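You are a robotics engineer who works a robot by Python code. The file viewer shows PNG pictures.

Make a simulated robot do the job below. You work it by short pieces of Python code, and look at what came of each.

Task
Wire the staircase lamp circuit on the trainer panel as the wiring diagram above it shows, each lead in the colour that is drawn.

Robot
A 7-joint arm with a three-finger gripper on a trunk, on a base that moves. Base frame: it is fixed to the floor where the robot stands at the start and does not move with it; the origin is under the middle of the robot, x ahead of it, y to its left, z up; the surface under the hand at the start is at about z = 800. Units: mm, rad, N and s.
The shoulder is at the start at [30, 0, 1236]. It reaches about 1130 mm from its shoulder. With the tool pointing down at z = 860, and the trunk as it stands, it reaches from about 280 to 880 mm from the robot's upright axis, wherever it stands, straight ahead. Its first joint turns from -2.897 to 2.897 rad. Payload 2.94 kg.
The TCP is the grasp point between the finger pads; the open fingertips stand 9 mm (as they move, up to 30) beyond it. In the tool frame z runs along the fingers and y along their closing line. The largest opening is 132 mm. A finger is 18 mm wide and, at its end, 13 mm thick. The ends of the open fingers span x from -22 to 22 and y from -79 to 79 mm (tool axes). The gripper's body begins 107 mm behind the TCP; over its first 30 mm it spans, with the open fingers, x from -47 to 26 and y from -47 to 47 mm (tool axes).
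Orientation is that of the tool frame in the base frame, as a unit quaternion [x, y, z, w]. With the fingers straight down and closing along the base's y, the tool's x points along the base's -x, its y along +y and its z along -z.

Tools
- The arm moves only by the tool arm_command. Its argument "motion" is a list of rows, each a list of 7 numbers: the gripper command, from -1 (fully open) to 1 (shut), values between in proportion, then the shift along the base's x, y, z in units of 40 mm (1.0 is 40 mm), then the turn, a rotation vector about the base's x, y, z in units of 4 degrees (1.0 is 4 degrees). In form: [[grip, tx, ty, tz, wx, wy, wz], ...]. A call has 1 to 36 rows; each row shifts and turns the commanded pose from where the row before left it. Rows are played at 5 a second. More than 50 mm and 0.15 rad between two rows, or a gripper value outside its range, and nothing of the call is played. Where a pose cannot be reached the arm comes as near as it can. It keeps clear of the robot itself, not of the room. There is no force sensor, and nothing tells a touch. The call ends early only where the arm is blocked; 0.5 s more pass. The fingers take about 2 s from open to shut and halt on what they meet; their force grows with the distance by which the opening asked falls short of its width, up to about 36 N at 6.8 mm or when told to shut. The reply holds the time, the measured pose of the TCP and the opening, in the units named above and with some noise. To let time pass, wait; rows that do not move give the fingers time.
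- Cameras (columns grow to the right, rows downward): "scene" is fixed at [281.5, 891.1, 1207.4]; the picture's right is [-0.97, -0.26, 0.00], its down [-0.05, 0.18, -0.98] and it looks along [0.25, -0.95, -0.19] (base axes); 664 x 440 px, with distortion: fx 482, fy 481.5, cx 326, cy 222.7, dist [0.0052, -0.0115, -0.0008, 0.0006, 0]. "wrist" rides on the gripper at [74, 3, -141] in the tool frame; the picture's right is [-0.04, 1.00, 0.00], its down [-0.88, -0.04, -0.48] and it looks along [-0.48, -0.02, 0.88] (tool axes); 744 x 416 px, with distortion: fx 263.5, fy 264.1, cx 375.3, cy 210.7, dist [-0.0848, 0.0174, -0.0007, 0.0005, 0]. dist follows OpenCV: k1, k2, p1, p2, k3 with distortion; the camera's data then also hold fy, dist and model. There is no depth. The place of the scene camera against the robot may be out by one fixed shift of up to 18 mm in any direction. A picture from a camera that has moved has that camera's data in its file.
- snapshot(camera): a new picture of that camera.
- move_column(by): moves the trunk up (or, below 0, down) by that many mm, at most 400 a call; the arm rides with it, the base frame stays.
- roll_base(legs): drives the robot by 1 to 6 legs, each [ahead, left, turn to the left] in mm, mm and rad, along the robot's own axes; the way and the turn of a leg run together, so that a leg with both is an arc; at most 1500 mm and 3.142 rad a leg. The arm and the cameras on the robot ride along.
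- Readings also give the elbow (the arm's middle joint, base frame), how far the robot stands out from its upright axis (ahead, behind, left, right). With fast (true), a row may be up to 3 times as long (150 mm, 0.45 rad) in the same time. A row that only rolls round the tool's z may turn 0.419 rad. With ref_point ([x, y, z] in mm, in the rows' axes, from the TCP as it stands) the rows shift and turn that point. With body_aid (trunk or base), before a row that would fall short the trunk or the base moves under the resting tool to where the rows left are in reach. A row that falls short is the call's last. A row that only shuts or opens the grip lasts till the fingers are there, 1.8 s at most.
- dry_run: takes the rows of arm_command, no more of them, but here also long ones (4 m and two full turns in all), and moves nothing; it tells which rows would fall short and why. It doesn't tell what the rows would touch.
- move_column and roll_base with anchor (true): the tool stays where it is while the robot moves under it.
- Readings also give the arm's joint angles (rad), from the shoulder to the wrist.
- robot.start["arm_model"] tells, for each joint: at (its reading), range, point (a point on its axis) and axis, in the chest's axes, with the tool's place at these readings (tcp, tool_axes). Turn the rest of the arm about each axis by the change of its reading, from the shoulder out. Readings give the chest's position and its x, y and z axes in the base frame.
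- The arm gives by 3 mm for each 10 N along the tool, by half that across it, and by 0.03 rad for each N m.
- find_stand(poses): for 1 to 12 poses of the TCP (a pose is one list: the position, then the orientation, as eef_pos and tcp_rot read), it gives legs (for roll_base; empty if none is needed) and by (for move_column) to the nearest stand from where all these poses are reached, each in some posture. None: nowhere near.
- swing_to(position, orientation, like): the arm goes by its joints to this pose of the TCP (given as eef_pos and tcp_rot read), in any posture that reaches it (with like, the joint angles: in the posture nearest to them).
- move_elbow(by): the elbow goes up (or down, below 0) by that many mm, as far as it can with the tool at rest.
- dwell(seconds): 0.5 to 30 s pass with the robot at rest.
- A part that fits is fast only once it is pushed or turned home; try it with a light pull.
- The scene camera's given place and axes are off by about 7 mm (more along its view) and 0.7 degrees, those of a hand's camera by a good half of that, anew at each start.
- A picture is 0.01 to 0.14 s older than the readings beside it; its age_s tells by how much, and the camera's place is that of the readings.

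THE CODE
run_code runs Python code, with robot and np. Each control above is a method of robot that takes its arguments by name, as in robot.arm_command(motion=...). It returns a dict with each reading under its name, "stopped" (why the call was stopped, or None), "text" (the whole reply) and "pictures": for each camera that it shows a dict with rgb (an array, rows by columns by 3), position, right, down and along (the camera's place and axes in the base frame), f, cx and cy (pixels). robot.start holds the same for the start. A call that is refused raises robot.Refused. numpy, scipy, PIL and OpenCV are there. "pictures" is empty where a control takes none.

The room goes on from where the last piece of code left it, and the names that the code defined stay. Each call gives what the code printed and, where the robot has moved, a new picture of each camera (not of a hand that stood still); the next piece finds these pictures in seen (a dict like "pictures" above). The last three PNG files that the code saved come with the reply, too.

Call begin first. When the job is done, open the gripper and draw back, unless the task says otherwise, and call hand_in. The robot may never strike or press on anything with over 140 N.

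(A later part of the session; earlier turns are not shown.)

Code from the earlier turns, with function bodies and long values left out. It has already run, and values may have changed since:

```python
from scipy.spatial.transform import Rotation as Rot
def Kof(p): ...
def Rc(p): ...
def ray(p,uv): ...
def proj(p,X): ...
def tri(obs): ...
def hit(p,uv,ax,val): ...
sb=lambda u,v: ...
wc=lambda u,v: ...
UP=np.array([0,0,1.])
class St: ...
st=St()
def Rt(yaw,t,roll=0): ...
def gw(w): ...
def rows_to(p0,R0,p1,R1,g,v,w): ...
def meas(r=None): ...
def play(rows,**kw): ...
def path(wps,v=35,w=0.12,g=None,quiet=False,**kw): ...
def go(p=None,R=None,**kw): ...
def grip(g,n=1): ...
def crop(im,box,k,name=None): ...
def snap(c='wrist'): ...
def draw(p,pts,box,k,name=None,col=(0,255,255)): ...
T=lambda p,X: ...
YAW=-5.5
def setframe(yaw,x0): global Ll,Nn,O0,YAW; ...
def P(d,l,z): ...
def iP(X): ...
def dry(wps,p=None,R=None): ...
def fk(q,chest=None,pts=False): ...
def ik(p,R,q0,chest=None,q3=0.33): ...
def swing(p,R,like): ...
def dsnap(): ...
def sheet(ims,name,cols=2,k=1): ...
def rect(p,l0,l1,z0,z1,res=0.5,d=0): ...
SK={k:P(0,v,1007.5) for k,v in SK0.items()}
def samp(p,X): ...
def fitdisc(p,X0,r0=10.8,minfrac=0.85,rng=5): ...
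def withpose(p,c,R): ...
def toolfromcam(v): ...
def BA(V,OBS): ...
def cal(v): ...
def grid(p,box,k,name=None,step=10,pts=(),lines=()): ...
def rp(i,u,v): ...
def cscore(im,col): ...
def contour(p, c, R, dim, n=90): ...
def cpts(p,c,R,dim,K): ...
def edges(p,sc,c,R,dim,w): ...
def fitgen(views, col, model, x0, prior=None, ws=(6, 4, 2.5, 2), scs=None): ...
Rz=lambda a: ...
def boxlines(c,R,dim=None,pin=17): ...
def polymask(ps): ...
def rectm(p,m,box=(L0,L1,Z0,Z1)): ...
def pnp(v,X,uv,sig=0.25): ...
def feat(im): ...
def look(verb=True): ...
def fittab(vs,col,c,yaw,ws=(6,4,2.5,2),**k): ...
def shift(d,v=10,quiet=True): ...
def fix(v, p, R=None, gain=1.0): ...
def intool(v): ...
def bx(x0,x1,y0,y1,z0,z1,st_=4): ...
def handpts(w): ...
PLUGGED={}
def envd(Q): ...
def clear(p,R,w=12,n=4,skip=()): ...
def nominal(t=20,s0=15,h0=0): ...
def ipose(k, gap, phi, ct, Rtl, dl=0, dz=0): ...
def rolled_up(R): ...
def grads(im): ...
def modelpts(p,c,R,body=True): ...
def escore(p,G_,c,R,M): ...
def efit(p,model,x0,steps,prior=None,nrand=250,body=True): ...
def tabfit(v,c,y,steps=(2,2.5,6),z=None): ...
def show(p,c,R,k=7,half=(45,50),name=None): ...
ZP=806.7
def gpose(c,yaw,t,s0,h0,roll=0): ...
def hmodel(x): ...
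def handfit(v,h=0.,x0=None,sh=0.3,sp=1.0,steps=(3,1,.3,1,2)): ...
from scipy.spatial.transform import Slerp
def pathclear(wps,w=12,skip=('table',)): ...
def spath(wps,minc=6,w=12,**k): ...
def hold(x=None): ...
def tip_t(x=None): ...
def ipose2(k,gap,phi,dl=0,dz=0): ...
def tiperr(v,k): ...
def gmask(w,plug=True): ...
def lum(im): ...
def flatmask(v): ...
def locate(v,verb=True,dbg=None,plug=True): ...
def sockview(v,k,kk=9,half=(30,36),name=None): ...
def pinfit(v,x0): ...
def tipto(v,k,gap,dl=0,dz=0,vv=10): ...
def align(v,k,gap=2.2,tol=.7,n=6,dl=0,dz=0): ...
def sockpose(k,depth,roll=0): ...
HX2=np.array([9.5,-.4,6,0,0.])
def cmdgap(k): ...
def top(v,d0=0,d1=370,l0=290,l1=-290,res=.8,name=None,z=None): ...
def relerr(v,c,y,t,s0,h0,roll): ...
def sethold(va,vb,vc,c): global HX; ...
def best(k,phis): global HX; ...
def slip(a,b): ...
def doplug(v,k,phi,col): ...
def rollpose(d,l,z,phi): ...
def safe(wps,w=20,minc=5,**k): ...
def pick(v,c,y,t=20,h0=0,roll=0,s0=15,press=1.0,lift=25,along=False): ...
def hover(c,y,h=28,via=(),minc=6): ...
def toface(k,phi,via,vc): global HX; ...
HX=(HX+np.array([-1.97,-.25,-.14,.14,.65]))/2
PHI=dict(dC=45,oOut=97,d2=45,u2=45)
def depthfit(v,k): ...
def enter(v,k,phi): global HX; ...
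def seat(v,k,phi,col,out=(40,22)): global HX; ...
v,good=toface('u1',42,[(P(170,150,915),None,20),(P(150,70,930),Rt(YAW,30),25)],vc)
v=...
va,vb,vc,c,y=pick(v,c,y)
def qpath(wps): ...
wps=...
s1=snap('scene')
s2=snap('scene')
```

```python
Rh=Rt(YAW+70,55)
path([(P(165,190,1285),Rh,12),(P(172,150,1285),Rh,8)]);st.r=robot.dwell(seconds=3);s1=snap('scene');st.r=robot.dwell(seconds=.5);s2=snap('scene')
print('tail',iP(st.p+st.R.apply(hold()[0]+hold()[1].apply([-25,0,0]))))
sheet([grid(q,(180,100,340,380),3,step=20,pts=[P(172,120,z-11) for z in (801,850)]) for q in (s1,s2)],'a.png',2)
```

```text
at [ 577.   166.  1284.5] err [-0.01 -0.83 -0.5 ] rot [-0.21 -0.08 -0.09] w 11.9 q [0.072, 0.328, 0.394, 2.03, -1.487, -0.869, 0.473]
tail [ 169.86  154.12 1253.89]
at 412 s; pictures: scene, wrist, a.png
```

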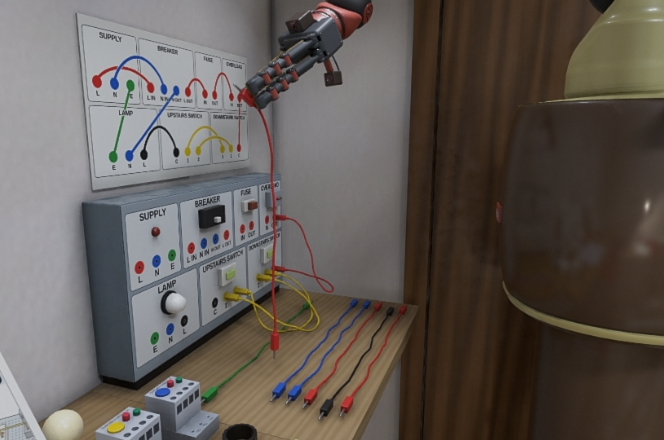

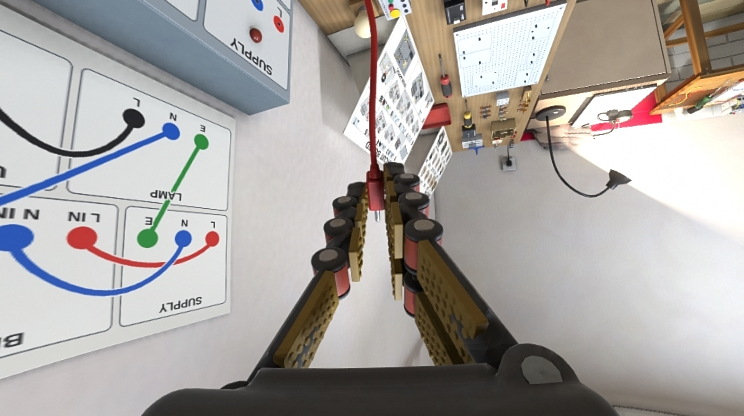

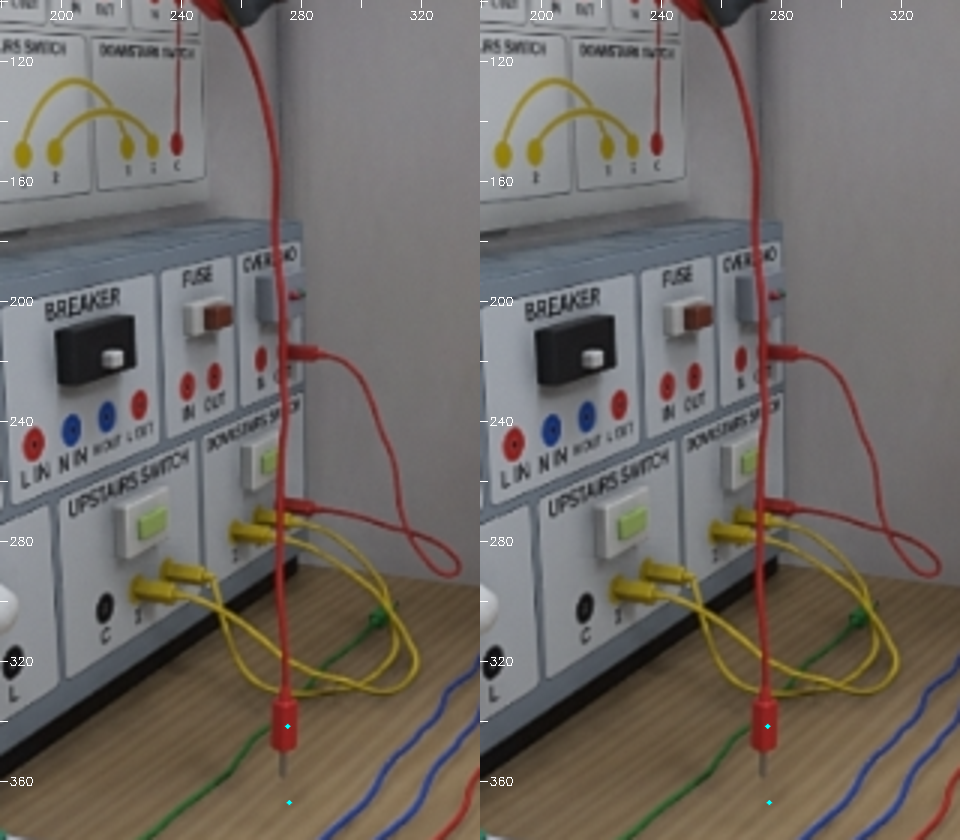

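```python
path([(P(168,152,1266),None,6),(P(170,95,1235),None,8),(P(172,45,1180),None,10),(P(170,-10,1110),Rt(YAW+45,45),15)]);s1=snap('scene')
best('fOut',(45,60,75))
PLUGGED['fOut']='r';best('oIn',(0,10,20,35,50));del PLUGGED['fOut']
v,good=toface('fOut',60,[(P(150,-50,1060),Rt(YAW,40),20)],vc)
s2=snap('scene');sheet([grid(q,(200,270,360,400),4,step=20) for q in (s1,s2)],'b.png',2)
```

```text
at [ 561.6    8.1 1108.2] err [-1.02  0.63 -1.8 ] rot [-0.22  0.23  0.29] w 11.9 q [0.288, 0.496, 0.63, 1.944, -1.04, -0.745, 0.084]
(45, (4.2, 'single', 'fuse'), (5.0, 'single', 'fuse'))
(60, (3.0, 'single', 'fuse'), (3.9, 'single', 'fuse'))
(75, (6.0, 'single', 'fuse'), (6.6, 'single', 'fuse'))
(0, (3.3, 'single', 'ovl'), (4.1, 'front', 'ovl'))
(10, (1.7, 'single', 'ovl'), (3.4, 'single', 'ovl'))
(20, (1.5, 'single', 'ovl'), (2.0, 'single', 'ovl'))
(35, (1.5, 'single', 'ovl'), (0.7, 'single', 'ovl'))
(50, (1.5, 'single', 'ovl'), (0.7, 'single', 'ovl'))
min clearance (41.4, 'single', 'fuse', 2, np.float64(1.0))
at [ 652.2  -85.3 1018.9] err [ 2.25 -3.2  -0.22] rot [-0.03  0.32  0.29] w 11.9 q [-0.248, 1.122, 0.307, 1.487, 1.641, -1.08, -1.632]
at socket [29.3 -3.6 -0.5] [ 1.57 -0.34 -0.    0.08  0.18] 1.113 [0.55 0.23] 11.9 430
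at 424 s; pictures: scene, wrist, b.png
```

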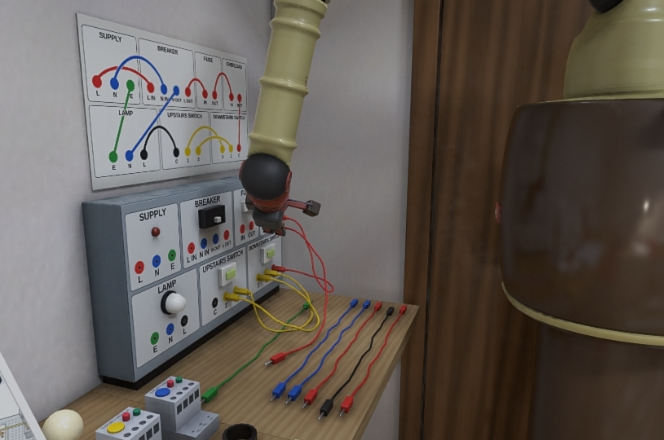

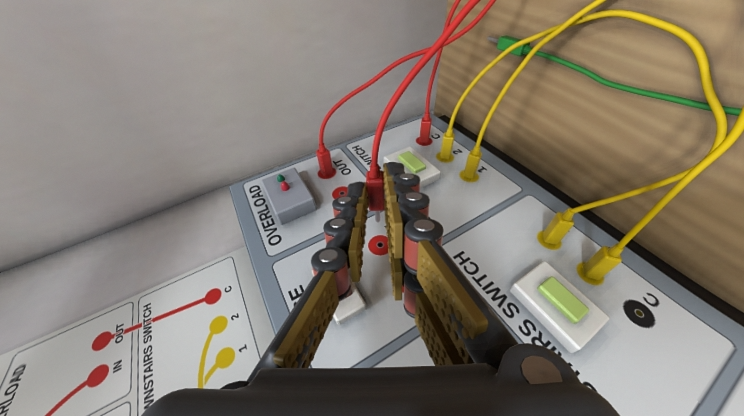

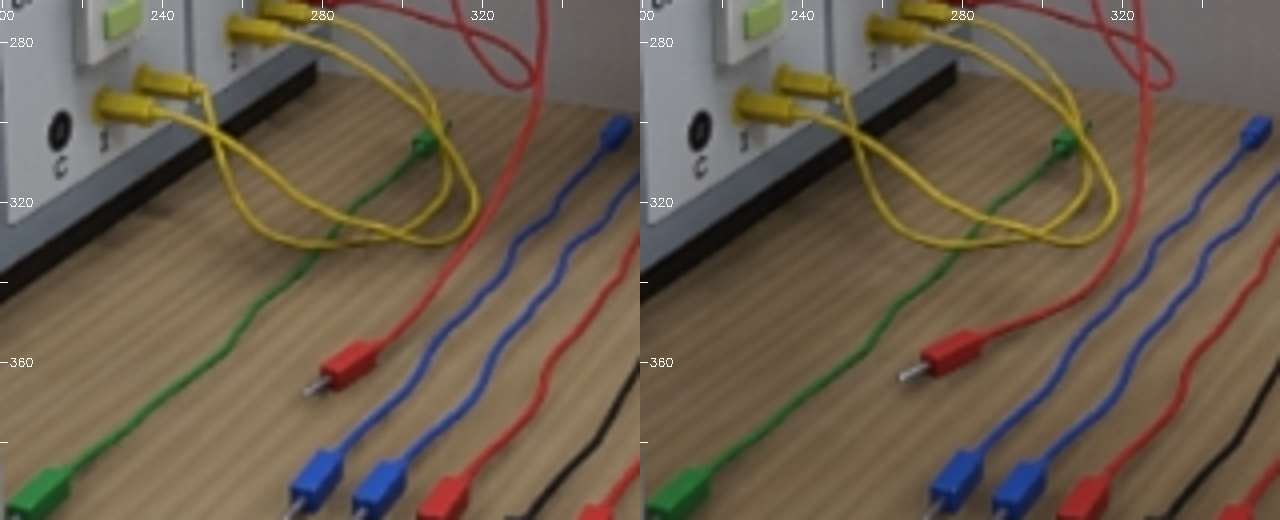

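```python
best('fOut',(80,))
p,R=ipose2('fOut',25,80);safe([(p,R,10)],w=12);v=look(False)
v=doplug(v,'fOut',80,'r')
def scenehit(u,v_):
    return hit(snap('scene'),(u,v_),2,ZP-11)*[1,1,0]+[0,0,ZP]
if 'fOut' in PLUGGED:
    c=scenehit(278,357);print(iP(c))
    safe([rollpose(120,20,1010,60),(P(170,90,980),Rt(YAW,30)),(P(190,110,920),Rt(YAW+70,22))]);v=look();top(v,40,300,260,-100,.55,'b.png')
```

```text
(80, (7.7, 'single', 'fuse'), (8.2, 'single', 'fuse'))
min clearance (37.5, 'single', 'fuse', 0, np.float64(1.0))
at [ 654.7  -80.8 1008.6] err [-0.47 -1.3  -1.42] rot [-0.01  0.07  0.01] w 11.9 q [-0.302, 1.36, 0.264, 1.276, 1.66, -1.422, -1.749]
pinfit [-0.81  0.3 ] 1.03
  tip [ 1.82 -0.75  0.91] 410
  tip [ 2.69 -0.06 -0.21] 405
entered [-3.66 -0.64 -0.03] slip (np.float64(0.0), np.float64(0.0), 0.95)
stage 1 [-8.67 -0.68 -0.16] (np.float64(0.0), np.float64(0.0), 1.0)
grip 18.8
grip 12.2
regrasp [-8.36 -0.35  0.14] 12.2
push -16.94 -17.48 want -17.68 slip (np.float64(0.0), np.float64(0.0)) [(4.3, 'front', 'face')]
push -17.48 -17.51 want -17.68 slip (np.float64(0.0), np.float64(0.0)) [(4.2, 'front', 'face')]
pull 0.02 repush 0.02 end 0.01
grip 20.0
OK
[163.23  93.65 806.7 ]
min clearance (35.2, 'front', 'face', 0, np.float64(0.17))
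at [553.3 127.8 918.9] err [-1.71 -1.08 -1.1 ] rot [0.25 0.36 0.23] w 20.0 q [-0.072, 0.876, 0.599, 1.58, -1.257, -0.353, 0.222]
locate n 528 rms mm 0.04 shift [-0.66 -2.37  0.05]
at 454 s; pictures: scene, wrist, a.png, b.png
```

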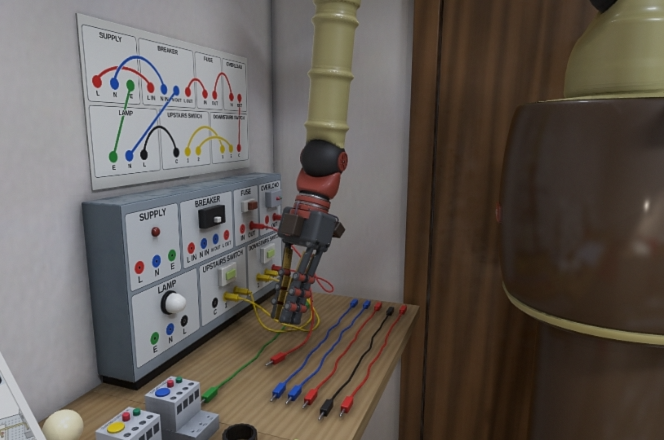

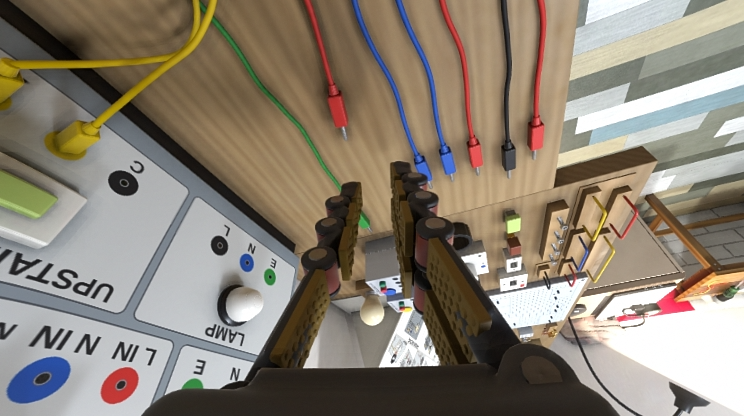

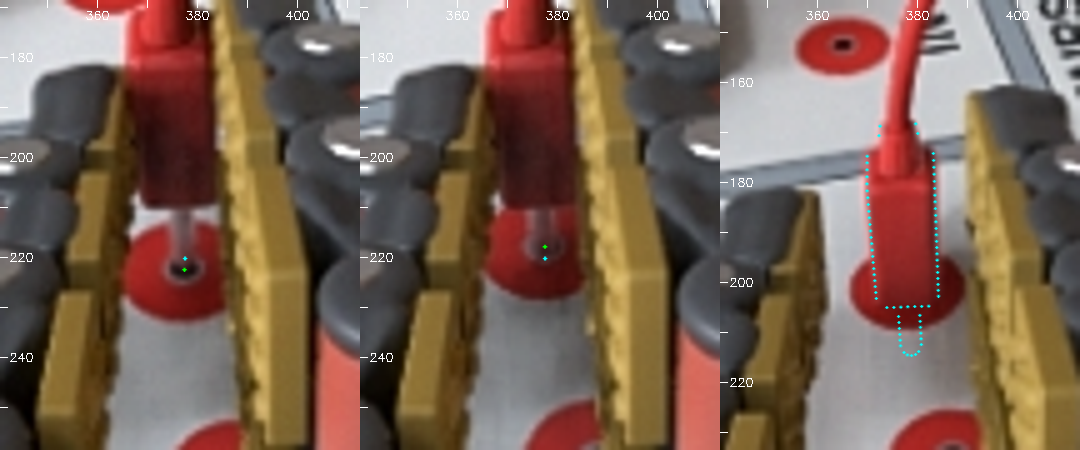

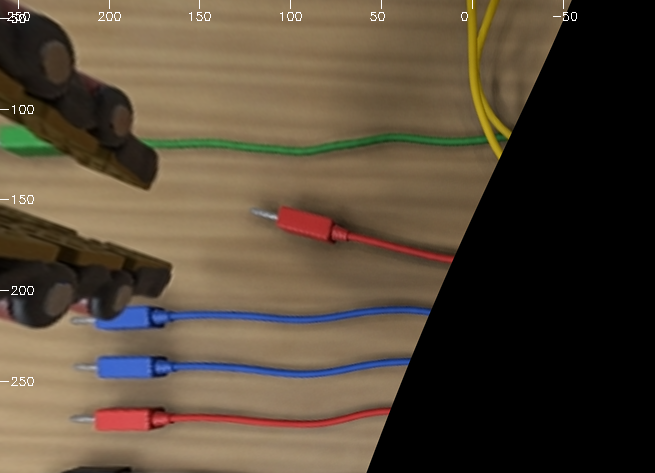

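```python
v,c,y,sc=hover(P(163,92,ZP),YAW+77);assert sc>.8
va,vb,vc,c,y=pick(v,c,y,s0=16.5);sethold(va,vb,vc,c);b=show(intool(vc),*hmodel(HX),5)
HX2[0]=11.;best('oIn',(35,45))
v,good=toface('oIn',45,[(P(175,60,930),None,20),(P(190,-40,1040),Rt(YAW,35),25),rollpose(150,-130,1050,45)+(25,)],vc)
sheet([b,show(intool(v),*hmodel(HX),5)],'b.png');print(good)
```

```text
pick clearance [(100.1, 'body', 'p_u1'), (106.3, 'single', 'p_u1')]
min clearance (102.8, 'body', 'hdl', 0, np.float64(1.0))
at [576.1  97.5 861.7] err [-0.83 -1.65 -1.14] rot [0.32 0.12 0.07] w 20.0 q [-0.016, 1.096, 0.447, 1.487, -1.525, -0.335, 0.319]
plug [163.81  90.05 806.7 ] 75.1 1.011 277
  pick err [ 1.   -0.39  7.05] 1.016 218
  pick err [-0.42  0.04  0.19] 0.988 205
grip 12.1
held 12.1
before shut [ 1.93 -0.01 -0.18]
[(array([ 2.51, -0.67, -0.1 , -0.03, -0.26]), np.float64(0.895)), (array([ 2.47, -0.68, -0.1 , -0.01, -0.1 ]), np.float64(0.978))]
(35, (2.6, 'single', 'ovl'), (2.2, 'single', 'ovl'))
(45, (2.6, 'single', 'ovl'), (2.2, 'single', 'ovl'))
min clearance (24.9, 'front', 'p_fOut', 4, np.float64(1.0))
at [ 639.6 -162.  1024.4] err [-1.04 -0.22 -0.67] rot [0.   0.11 0.32] w 12.1 q [-0.044, 0.897, 0.466, 1.569, 1.426, -0.794, -1.517]
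at socket [32.23 -1.15 -0.9 ] [ 2.49 -0.48 -0.09 -0.14 -0.16] 0.994 [ 0.2  -0.05] 12.1 406
True
at 471 s; pictures: scene, wrist, b.png
```

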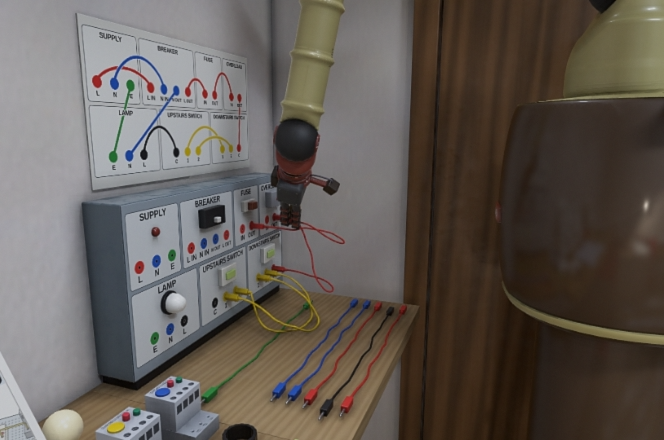

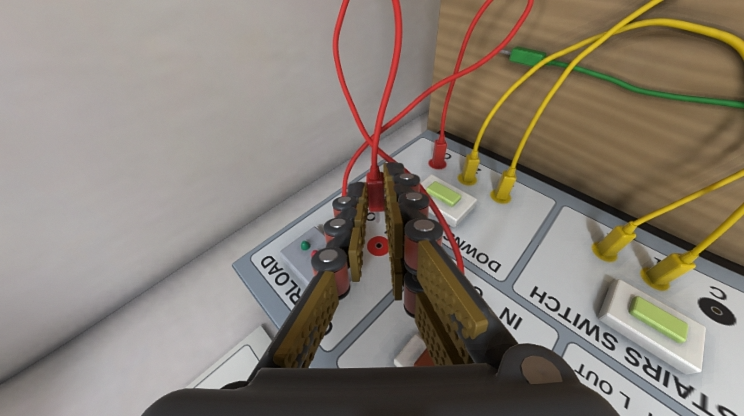

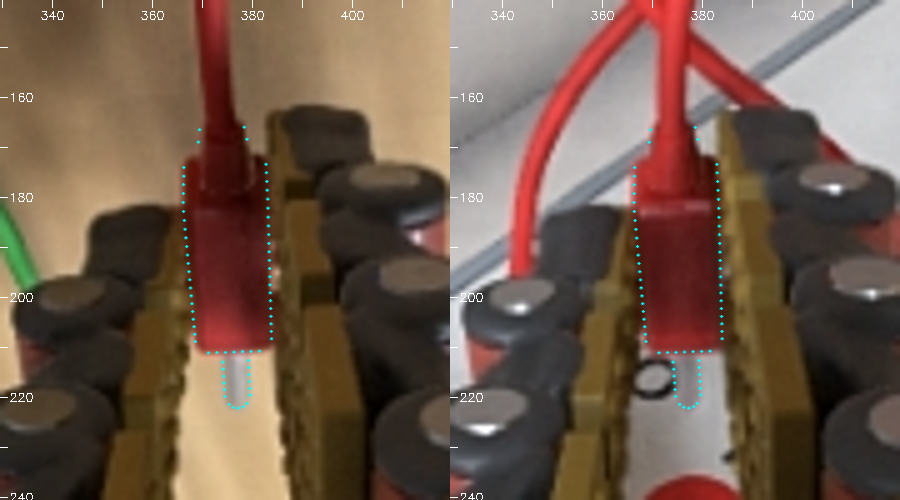

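```python
v=doplug(v,'oIn',45,'r');HX2[0]=10.
if 'oIn' in PLUGGED:
    safe([rollpose(100,-90,1100,45)+(20,),(P(180,80,1050),Rt(YAW,35)),(P(280,170,920),Rt(YAW+80,24))]);v=look();top(v,100,390,320,-20,.55,'b.png')
```

```text
pinfit [ 0.59 -0.16] 0.9
  tip [ 1.9  -0.    0.57] 423
entered [-4.03 -0.69 -0.51] slip (np.float64(0.0), np.float64(0.25), 0.96)
stage 1 [-8.4  -0.72 -0.26] (np.float64(0.0), np.float64(-0.25), 0.97)
grip 18.6
grip 11.8
regrasp [-7.77  0.33  0.27] 11.8
push -15.87 -17.1 want -17.37 slip (np.float64(0.0), np.float64(0.0)) [(3.4, 'single', 'ovl')]
push -17.1 -17.16 want -17.37 slip (np.float64(0.0), np.float64(0.0)) [(3.3, 'single', 'ovl')]
pull 0.12 repush 0.11 end 0.12
grip 19.4
OK
min clearance (17.9, 'front', 'p_fOut', 0, np.float64(0.17))
at [472.4 198.9 918.2] err [ 0.77  1.11 -1.8 ] rot [-0.02  0.1   0.2 ] w 19.4 q [-0.22, 0.663, 0.895, 1.55, -1.138, -0.405, 0.066]
locate n 349 rms mm 0.04 shift [ 0.22 -2.72 -0.25]
at 499 s; pictures: scene, wrist, a.png, b.png
```

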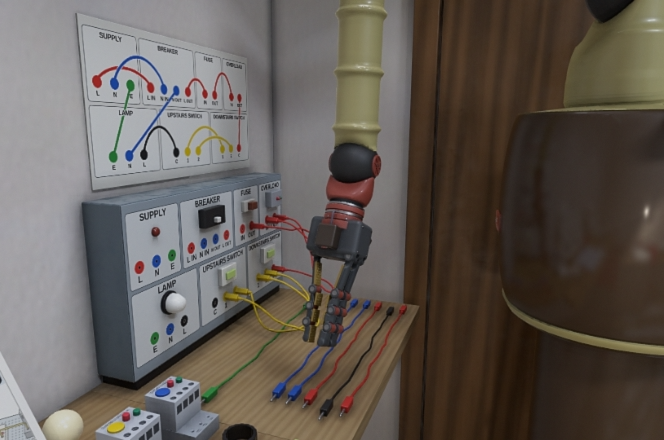

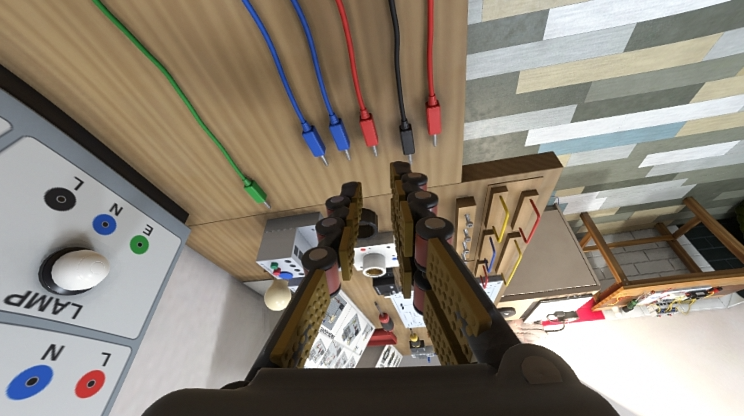

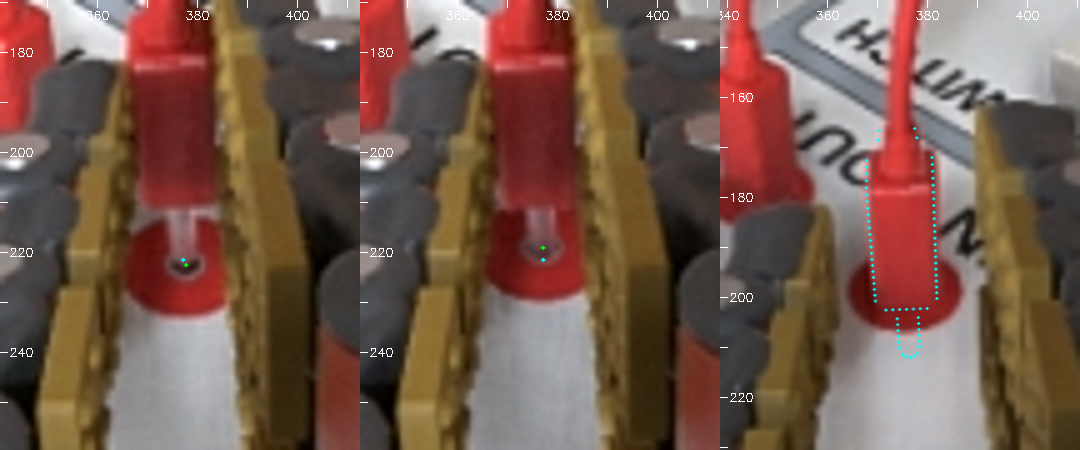

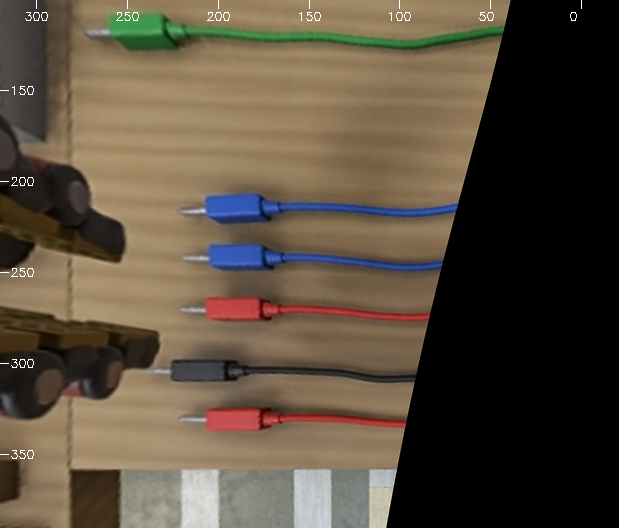

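```python
grip(gw(17),2)
v,c,y,sc=hover(P(304,210,ZP),YAW+90);assert sc>.75
va,vb,vc,c,y=pick(v,c,y);sethold(va,vb,vc,c)
sheet([show(va,c,Rz(y),5),show(intool(vc),*hmodel(HX),5)],'b.png')
def liftfree(d,to):
    wps=[(P(d,215,910),None,15),(P(d-3,280,1010),Rt(YAW+80,35),15),(P(d-6,270,1160),Rt(YAW+75,45),15),(P(d-12,215,1290),Rh,12),(P(to[0],to[1]+15,1290),Rh,10)]
    r=dry(wps);assert 'every row' in r['text']
    safe(wps,w=12);st.r=robot.dwell(seconds=3);return snap('scene')
s1=liftfree(304,(165,245))
```

```text
grip 16.8
pick clearance [(213.5, 'body', 'lamp'), (221.5, 'single', 'lamp')]
min clearance (212.7, 'single', 'lamp', 0, np.float64(0.17))
at [448.6 231.1 862.1] err [-2.27  0.59 -0.74] rot [-0.18  0.25  0.33] w 16.8 q [-0.326, 0.812, 0.871, 1.443, -1.187, -0.342, 0.042]
plug [304.15 207.08 806.7 ] 89.7 1.028 35
  pick err [-0.67 -0.97  5.94] 1.178 27
  pick err [-2.01  0.29 -0.24] 1.099 23
grip 12.0
held 12.0
before shut [ 1.86 -0.29  0.17]
[(array([ 2.55, -0.51,  0.08, -0.19, -0.22]), np.float64(0.954)), (array([ 2.49, -0.57,  0.09, -0.1 ,  0.1 ]), np.float64(1.07))]
every row is in reach
min clearance (214.2, 'single', 'face', 4, np.float64(1.0))
at [ 596.   276.8 1287.5] err [ 0.76  1.27 -2.5 ] rot [0.03 0.01 0.19] w 12.0 q [-0.162, 0.26, 0.541, 1.874, -1.33, -0.763, 0.557]
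at 523 s; pictures: scene, wrist, b.png
```

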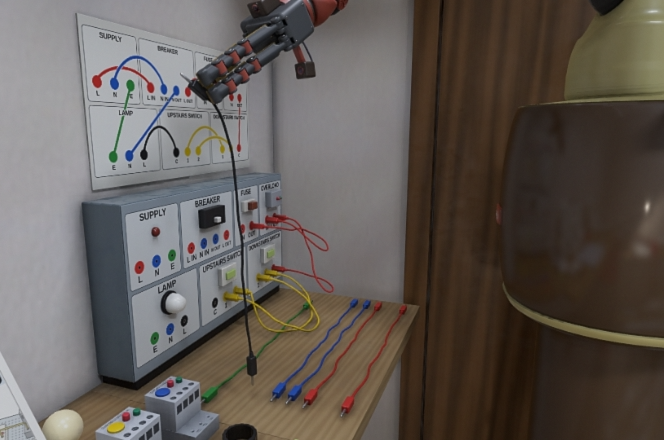

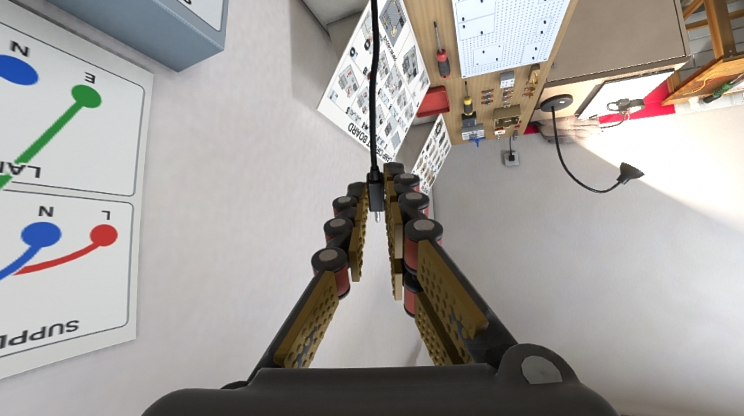

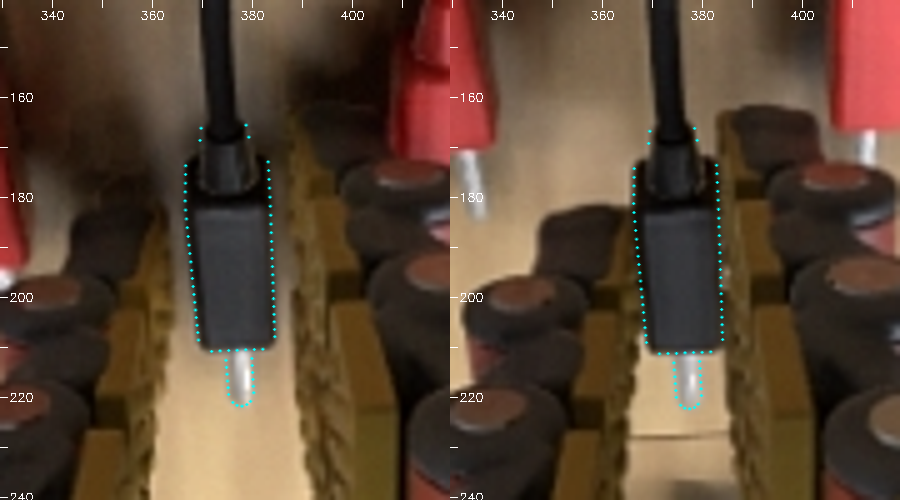

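```python
def lay(d,l):
    path([(P(d,l+15,1266),None,6),(P(d+2,l-42,1235),None,8),(P(d+4,l-92,1180),None,10),(P(d+6,l-140,1100),Rt(YAW+45,45),15)],quiet=True)
lay(165,245)
best('uC',(15,25,35))
v,good=toface('uC',25,[(P(160,70,990),Rt(YAW+5,35),20)],vc)
if good: v=doplug(v,'uC',25,'k')
else: show(intool(v),*hmodel(HX),5,name='b.png')
if 'uC' in PLUGGED:
    safe([(P(130,110,960),Rt(YAW+10,32)),(P(190,200,930),Rt(YAW+70,24))]);v=look();top(v,40,330,320,0,.55,'b.png')
```

```text
(15, (10.5, 'single', 'rkU'), (10.0, 'single', 'p_u1'))
(25, (12.2, 'single', 'rkU'), (10.9, 'single', 'p_u1'))
(35, (12.3, 'single', 'swU'), (11.2, 'single', 'swU'))
min clearance (28.2, 'single', 'p_u1', 2, np.float64(1.0))
at [662.6  63.9 900.9] err [-0.98  2.25  0.13] rot [ 0.13 -0.    0.38] w 12.0 q [-0.311, 1.183, 0.257, 1.463, 1.653, -0.524, -1.386]
at socket [30.44  1.17 -0.66] [ 2.49 -0.38  0.09 -0.18  0.26] 1.022 [ 0.35 -0.06] 12.0 792
pinfit [ 0.58 -0.33] 1.04
  tip [ 2.45  0.56 -0.9 ] 775
  tip [ 2.72 -0.04  0.32] 779
entered [-1.81 -0.9  -0.63] slip (np.float64(0.0), np.float64(0.0), 0.91)
nudged [-4.66 -0.09 -0.12] slip (np.float64(0.0), np.float64(0.0), 0.88)
stage 1 [-8.47 -0.08 -0.23] (np.float64(0.0), np.float64(0.0), 0.95)
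grip 18.8
grip 12.0
regrasp [-9.49  0.33  0.24] 12.0
push -14.72 -18.08 want -19.02 slip (np.float64(0.0), np.float64(0.0)) [(4.2, 'front', 'face')]
push -18.08 -18.9 want -19.02 slip (np.float64(0.0), np.float64(0.0)) [(3.4, 'front', 'face')]
push -18.9 -18.94 want -19.02 slip (np.float64(0.0), np.float64(0.0)) [(3.4, 'front', 'face')]
pull 0.07 repush 0.06 end 0.06
grip 20.2
OK
min clearance (35.1, 'front', 'face', 0, np.float64(0.17))
at [562.2 220.9 928.5] err [-2.03  2.49 -1.5 ] rot [-0.17  0.29  0.38] w 20.2 q [-0.241, 0.853, 0.618, 1.529, -1.192, -0.347, 0.328]
locate n 438 rms mm 0.05 shift [-0.48 -3.13 -0.28]
at 562 s; pictures: scene, wrist, a.png, b.png
```

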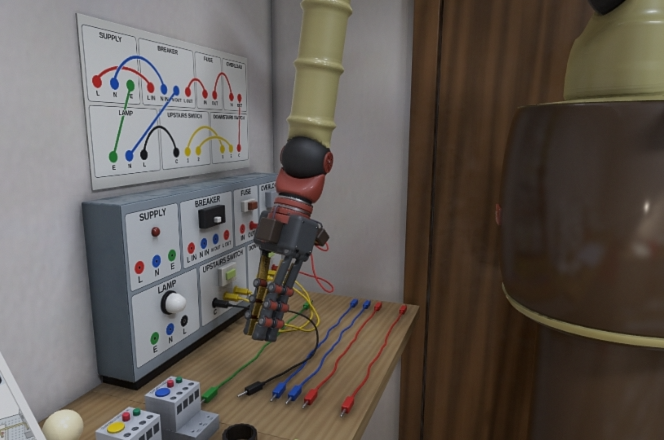

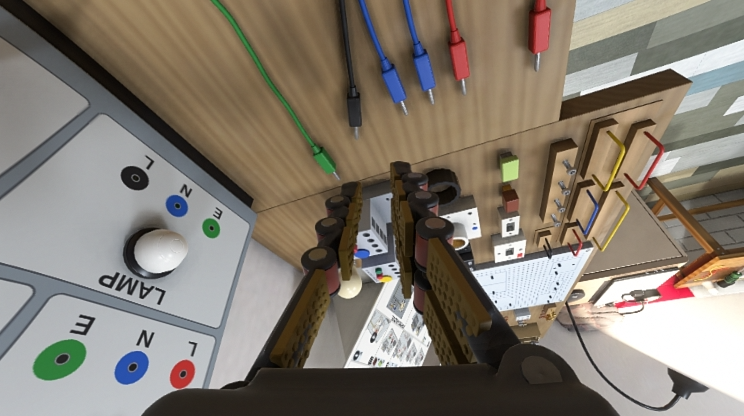

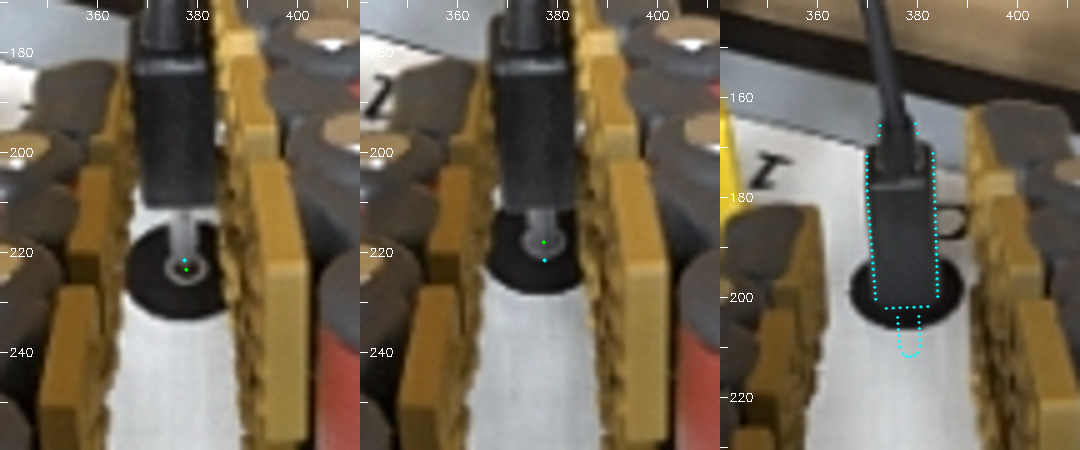

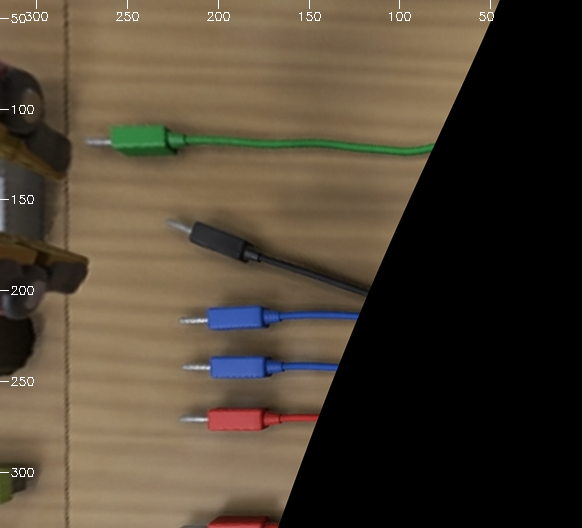

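```python
grip(gw(18),2)
v,c,y,sc=hover(P(174,200,ZP),YAW+69);assert sc>.8
va,vb,vc,c,y=pick(v,c,y);sethold(va,vb,vc,c);b=show(intool(vc),*hmodel(HX),5)
best('lL',(-20,-30,-40))
R=ipose2('lL',30,-30)[1]
v,good=toface('lL',-30,[(P(170,180,910),Rt(YAW+55,24),20),(P(150,150,915),R,25)],vc)
if good: v=doplug(v,'lL',-30,'k')
else: sheet([b,show(intool(v),*hmodel(HX),5)],'b.png')
```

```text
grip 17.7
pick clearance [(97.4, 'body', 'lamp'), (111.7, 'single', 'lamp')]
min clearance (105.0, 'body', 'lamp', 0, np.float64(1.0))
at [575.8 208.3 861.8] err [-0.02  0.07 -1.04] rot [0.3  0.26 0.55] w 17.7 q [-0.241, 1.035, 0.553, 1.415, -1.236, -0.288, 0.384]
plug [173.42 197.61 806.7 ] 69.0 1.027 231
  pick err [-0.64  1.13  6.72] 1.064 195
  pick err [ 0.52  0.7  -0.27] 0.968 189
grip 12.0
held 12.0
before shut [-0.4  -0.61  0.3 ]
[(array([ 0.2 , -0.61,  0.13, -0.19,  0.52]), np.float64(1.01)), (array([ 0.22, -0.59,  0.12, -0.28,  0.48]), np.float64(1.141))]
(-20, (4.6, 'front', 'lamp'), (5.2, 'front', 'lamp'))
(-30, (10.3, 'front', 'lamp'), (9.5, 'front', 'lamp'))
(-40, (15.3, 'single', 'face'), (14.7, 'front', 'lamp'))
min clearance (25.6, 'front', 'lamp', 3, np.float64(1.0))
at [673.6 135.6 899.8] err [ 0.25  0.45 -0.27] rot [-0.18 -0.2   0.55] w 12.0 q [-0.035, 1.077, 0.475, 1.419, -1.002, -0.52, 1.265]
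at socket [30.21 -0.25  0.13] [ 0.2  -0.55  0.11 -0.3   0.46] 1.179 [ 0.03 -0.04] 12.0 357
pinfit [0.05 0.06] 1.21
  tip [-0.23 -0.4  -0.29] 341
  tip [ 2.33 -0.06 -0.12] 344
entered [-2.1  -0.14 -0.16] slip (np.float64(0.0), np.float64(0.5), 0.9)
nudged [-2.6   0.38 -0.08] slip (np.float64(0.0), np.float64(0.25), 0.91)
stage 1 [-8.87  0.32 -0.31] (np.float64(0.0), np.float64(0.0), 0.9)
grip 18.7
grip 11.9
regrasp [-7.85  0.78 -0.35] 11.9
push -15.6 -16.75 want -16.98 slip (np.float64(0.0), np.float64(0.0)) [(5.5, 'front', 'face')]
push -16.75 -16.79 want -16.98 slip (np.float64(0.0), np.float64(0.0)) [(5.5, 'front', 'face')]
pull 0.05 repush 0.07 end 0.06
grip 20.1
OK
at 601 s; pictures: scene, wrist, a.png
```

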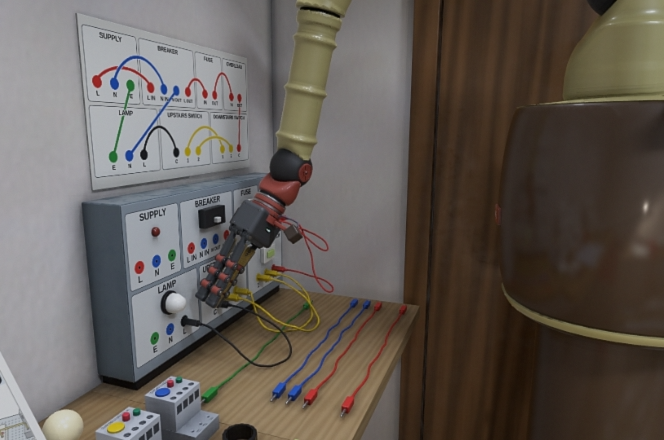

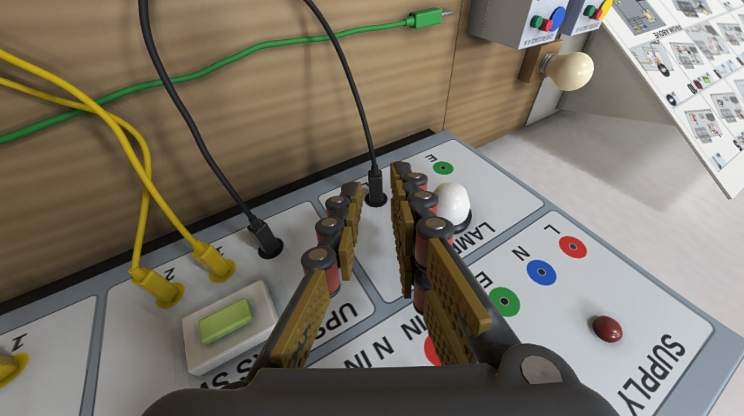

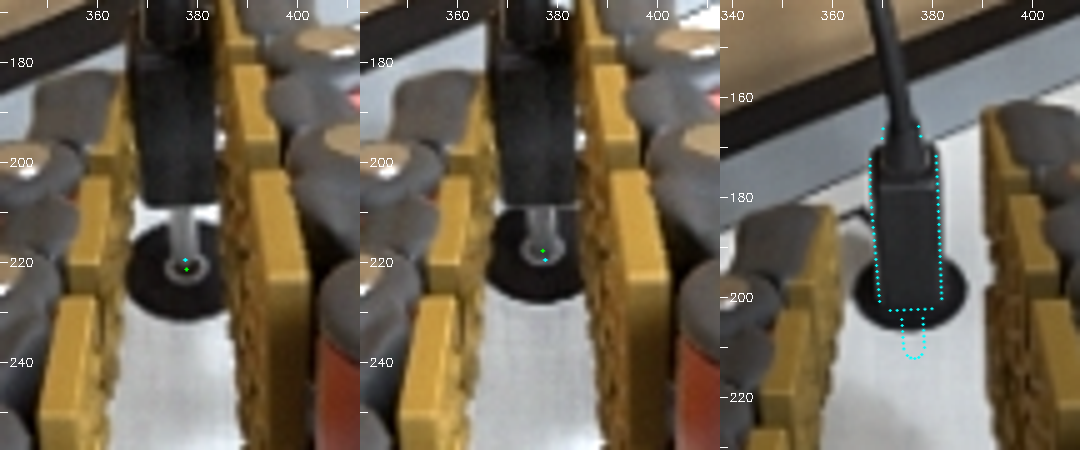

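```python
safe([(P(130,110,960),Rt(YAW,32)),(P(100,20,945),Rt(YAW-70,28)),(P(92,-45,935),Rt(YAW-85,28),15)]);v=look()
ims=[]
for k in ('u2','u1','uC'):
    u=proj(v,SK[k])
    if 5<u[0]<730 and 15<u[1]<350:
        x,sc,m=depthfit(v,k);print(k,x,sc);ims.append(show(v,*sockpose(k,18,x[1]),5,(56,36)))
sheet(ims,'a.png',3)
```

```text
min clearance (27.4, 'body', 'hdl', 2, np.float64(1.0))
at [634.4 -34.3 933.6] err [-2.22  1.04 -1.4 ] rot [-0.15 -0.12  0.41] w 20.1 q [-0.15, 1.112, 0.244, 1.443, 2.227, -0.628, -0.583]
locate n 354 rms mm 0.06 shift [ 1.63  0.03 -0.33]
u2 [ 1.21 47.38 -2.78  2.29] 1.01
u1 [ 2.45 38.81  6.04 -3.48] 0.96
uC [ 1.92 21.13  2.12 -1.23] 0.81
at 607 s; pictures: scene, wrist, a.png
```

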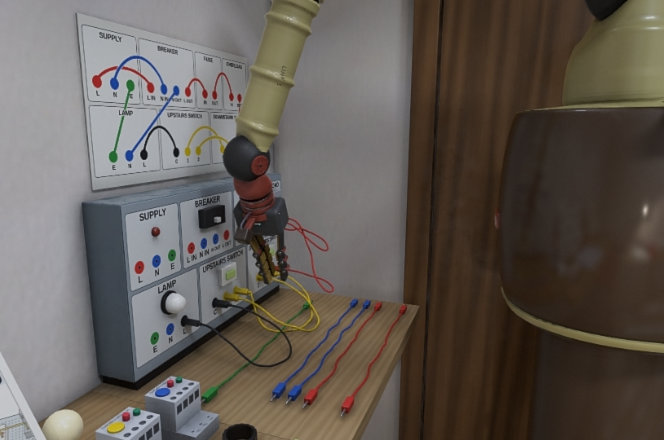

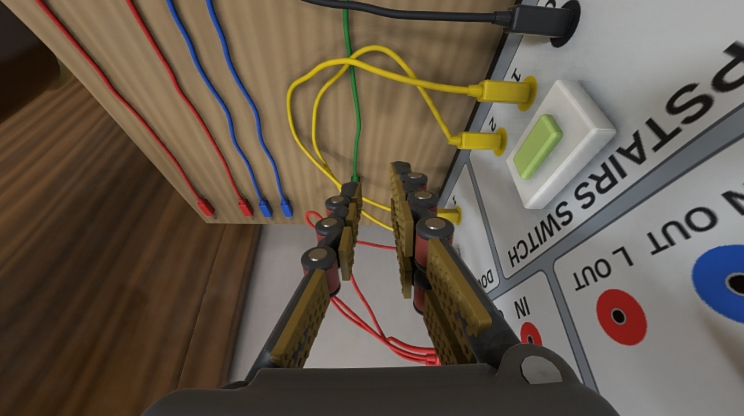

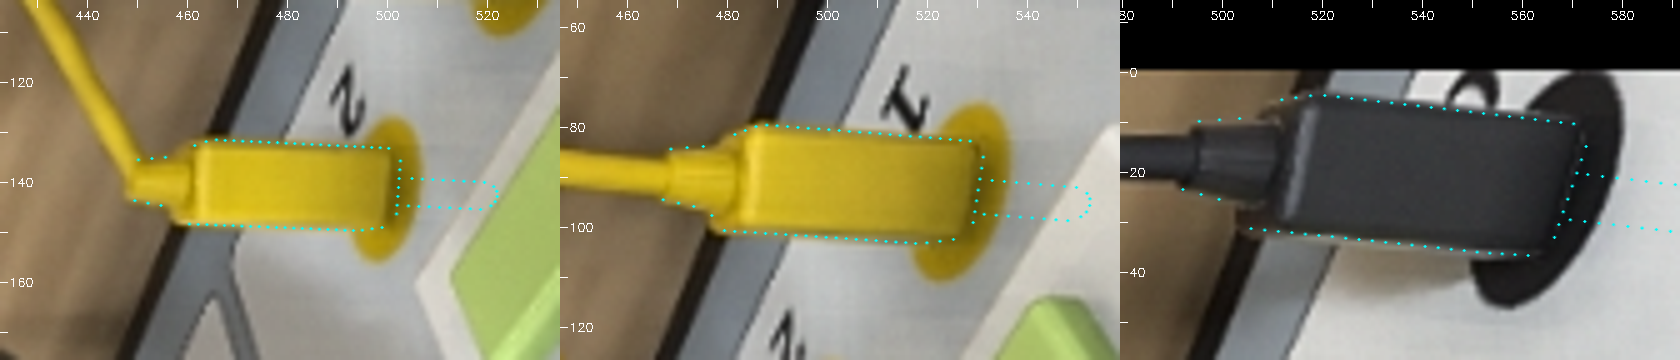

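```python
PL=dict(PLUGGED);del PLUGGED['u2']
for pit in (0,-12,-20):
    for ph in (5,15,25):
        HX=np.array([10.,-.4,6,pit,0]);print(pit,ph,clear(*ipose2('u2',-18.5,ph),20,2))
```

```text
0 5 [(0.8, 'front', 'rkU'), (1.7, 'front', 'swU')]
0 15 [(-0.1, 'rear', 'p_u1'), (1.5, 'front', 'p_u1')]
0 25 [(-2.6, 'rear', 'p_u1'), (-2.5, 'front', 'p_u1')]
-12 5 [(2.0, 'rear', 'p_u1'), (4.0, 'front', 'p_u1')]
-12 15 [(-0.1, 'rear', 'p_u1'), (0.1, 'front', 'p_u1')]
-12 25 [(-2.5, 'front', 'p_u1'), (-0.7, 'rear', 'p_u1')]
-20 5 [(2.0, 'front', 'p_u1'), (2.0, 'rear', 'p_u1')]
-20 15 [(-0.0, 'front', 'p_u1'), (1.4, 'rear', 'p_u1')]
-20 25 [(-2.7, 'front', 'p_u1'), (1.3, 'rear', 'p_u1')]
at 607 s; pictures: none, as the robot has not moved
```

```python
HX=np.array([10.,-.4,5,-18,0]);p,R=ipose2('u2',-17,0);print(clear(p,R,21,3));grip(gw(21),2)
safe([(P(110,-20,960),Rt(YAW,38),20),(p-Nn*25+UP*40,R,15)],w=21);v=look(False)
fix(v,p-Nn*10+UP*22,R);v=look(False);print(tiperr(v,'u2'));fix(v,p-Nn*3+UP*8);v=look(False);print(tiperr(v,'u2'));fix(v,p);v=look(False);print(tiperr(v,'u2'));v0=v
grip(1,2);v1=look(False);print('gripped',tiperr(v1,'u2'))
for d in (4,2,1.5,-4):
    shift(Nn*d,v=3);v=look(False);print(d,tiperr(v,'u2'),slip(v1,v),st.r['grip_width'])
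v2=v;grip(gw(20),2);path([(st.p+UP*22-Nn*10,None,6),(st.p+UP*45-Nn*30,None,15)],quiet=True);PLUGGED['u2']='y';PHI['u2']=0 if st.r['grip_width'] else 45
v=look(False);sheet([show(q,*sockpose('u2',18,r_),5,(36,45)) for q,r_ in((v0,45),(v2,0),(v,0))],'a.png',3)
```

```text
[(3.0, 'rear', 'p_u1'), (5.7, 'front', 'p_u1'), (7.2, 'front', 'face')]
grip 21.5
min clearance (16.7, 'front', 'rkU', 1, np.float64(1.0))
at [660.5 -30.3 931.6] err [-1.96  0.39  0.05] rot [-0.17 -0.09  0.37] w 21.4 q [0.03, 0.796, 0.805, 1.45, 0.079, -0.579, -0.014]
[-6.33 -1.51 22.19]
[-15.05  -0.01   6.53]
[-16.59   1.05   0.68]
grip 16.9
gripped [-16.8    0.96   0.66]
4 [-16.81   0.95   0.6 ] (np.float64(0.0), np.float64(0.0), 1.0) 16.9
2 [-16.97   0.94   0.52] (np.float64(0.0), np.float64(0.0), 0.99) 16.9
1.5 [-17.57   0.91   0.45] (np.float64(0.0), np.float64(0.0), 0.99) 16.9
-4 [-17.59   0.9    0.47] (np.float64(0.0), np.float64(0.0), 0.99) 16.9
grip 21.0
at 628 s; pictures: scene, wrist, a.png
```

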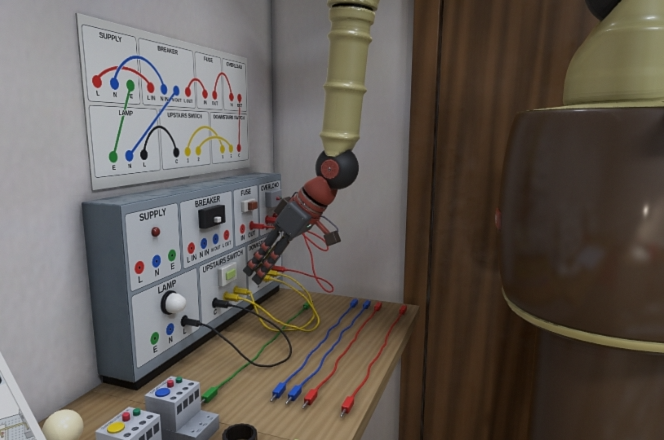

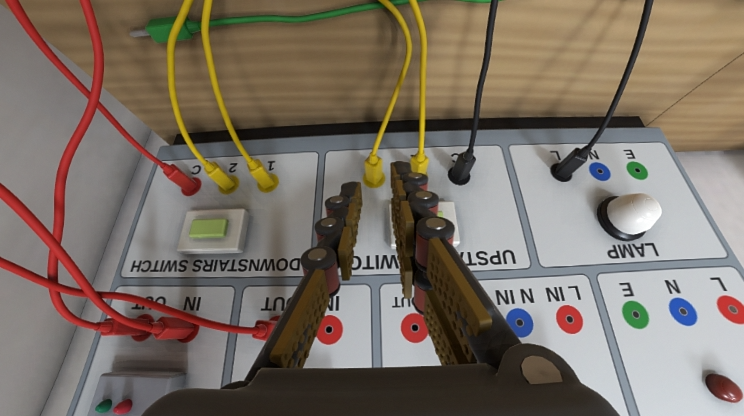

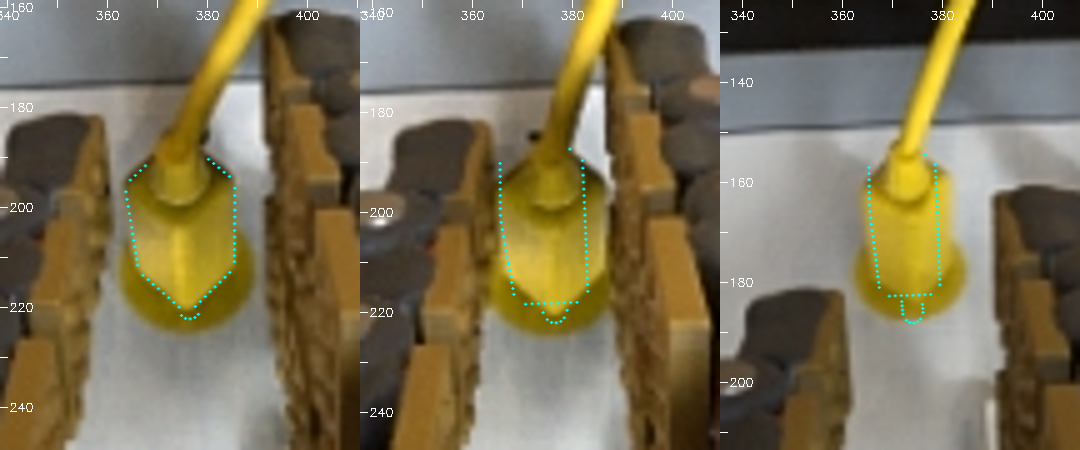

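```python
PHI['u2']=45
grip(gw(17),2)
safe([(P(150,60,990),Rt(YAW,35)),(P(290,150,960),Rt(YAW+10,25))]);v=look();top(v,20,370,300,-100,.65,'a.png')
v,c,y,sc=hover(P(271,191,ZP),YAW+90,via=[(P(275,170,920),Rt(YAW+80,22))]);assert sc>.8
va,vb,vc,c,y=pick(v,c,y,s0=16);sethold(va,vb,vc,c)
sheet([show(va,c,Rz(y),4),show(intool(vc),*hmodel(HX),4)],'b.png');best('fIn',(20,60,75,90))
```

```text
grip 17.4
min clearance (30.3, 'front', 'rkU', 0, np.float64(0.17))
at [455.1 180.3 960.8] err [-4.53  1.38  0.8 ] rot [-0.29 -0.22  0.39] w 17.4 q [-0.503, 0.571, 0.895, 1.77, 0.356, -0.529, 0.075]
locate n 729 rms mm 0.05 shift [0.07 0.64 0.87]
pick clearance [(181.3, 'body', 'lamp'), (186.7, 'body', 'p_lL')]
min clearance (185.7, 'body', 'lamp', 1, np.float64(1.0))
at [481.2 208.9 861.8] err [-0.55  0.67 -1.04] rot [0.06 0.04 0.04] w 17.4 q [-0.258, 0.984, 0.6, 1.557, -1.203, -0.353, -0.009]
plug [270.24 188.25 806.7 ] 89.8 1.014 104
  pick err [0.42 0.09 7.58] 1.035 86
  pick err [-0.37  0.63  0.3 ] 1.006 77
grip 12.0
held 12.0
before shut [ 1.31 -0.7  -0.31]
[(array([ 1.75, -0.27, -0.17, -0.18, -0.57]), np.float64(0.877)), (array([ 1.75, -0.42, -0.16, -0.12, -0.16]), np.float64(0.978))]
(20, (4.1, 'single', 'fuse'), (5.4, 'single', 'fuse'))
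(60, (11.3, 'body', 'hdl'), (7.1, 'body', 'hdl'))
(75, (10.1, 'body', 'hdl'), (5.8, 'body', 'hdl'))
(90, (16.8, 'single', 'face'), (16.0, 'single', 'face'))
at 644 s; pictures: scene, wrist, a.png, b.png
```

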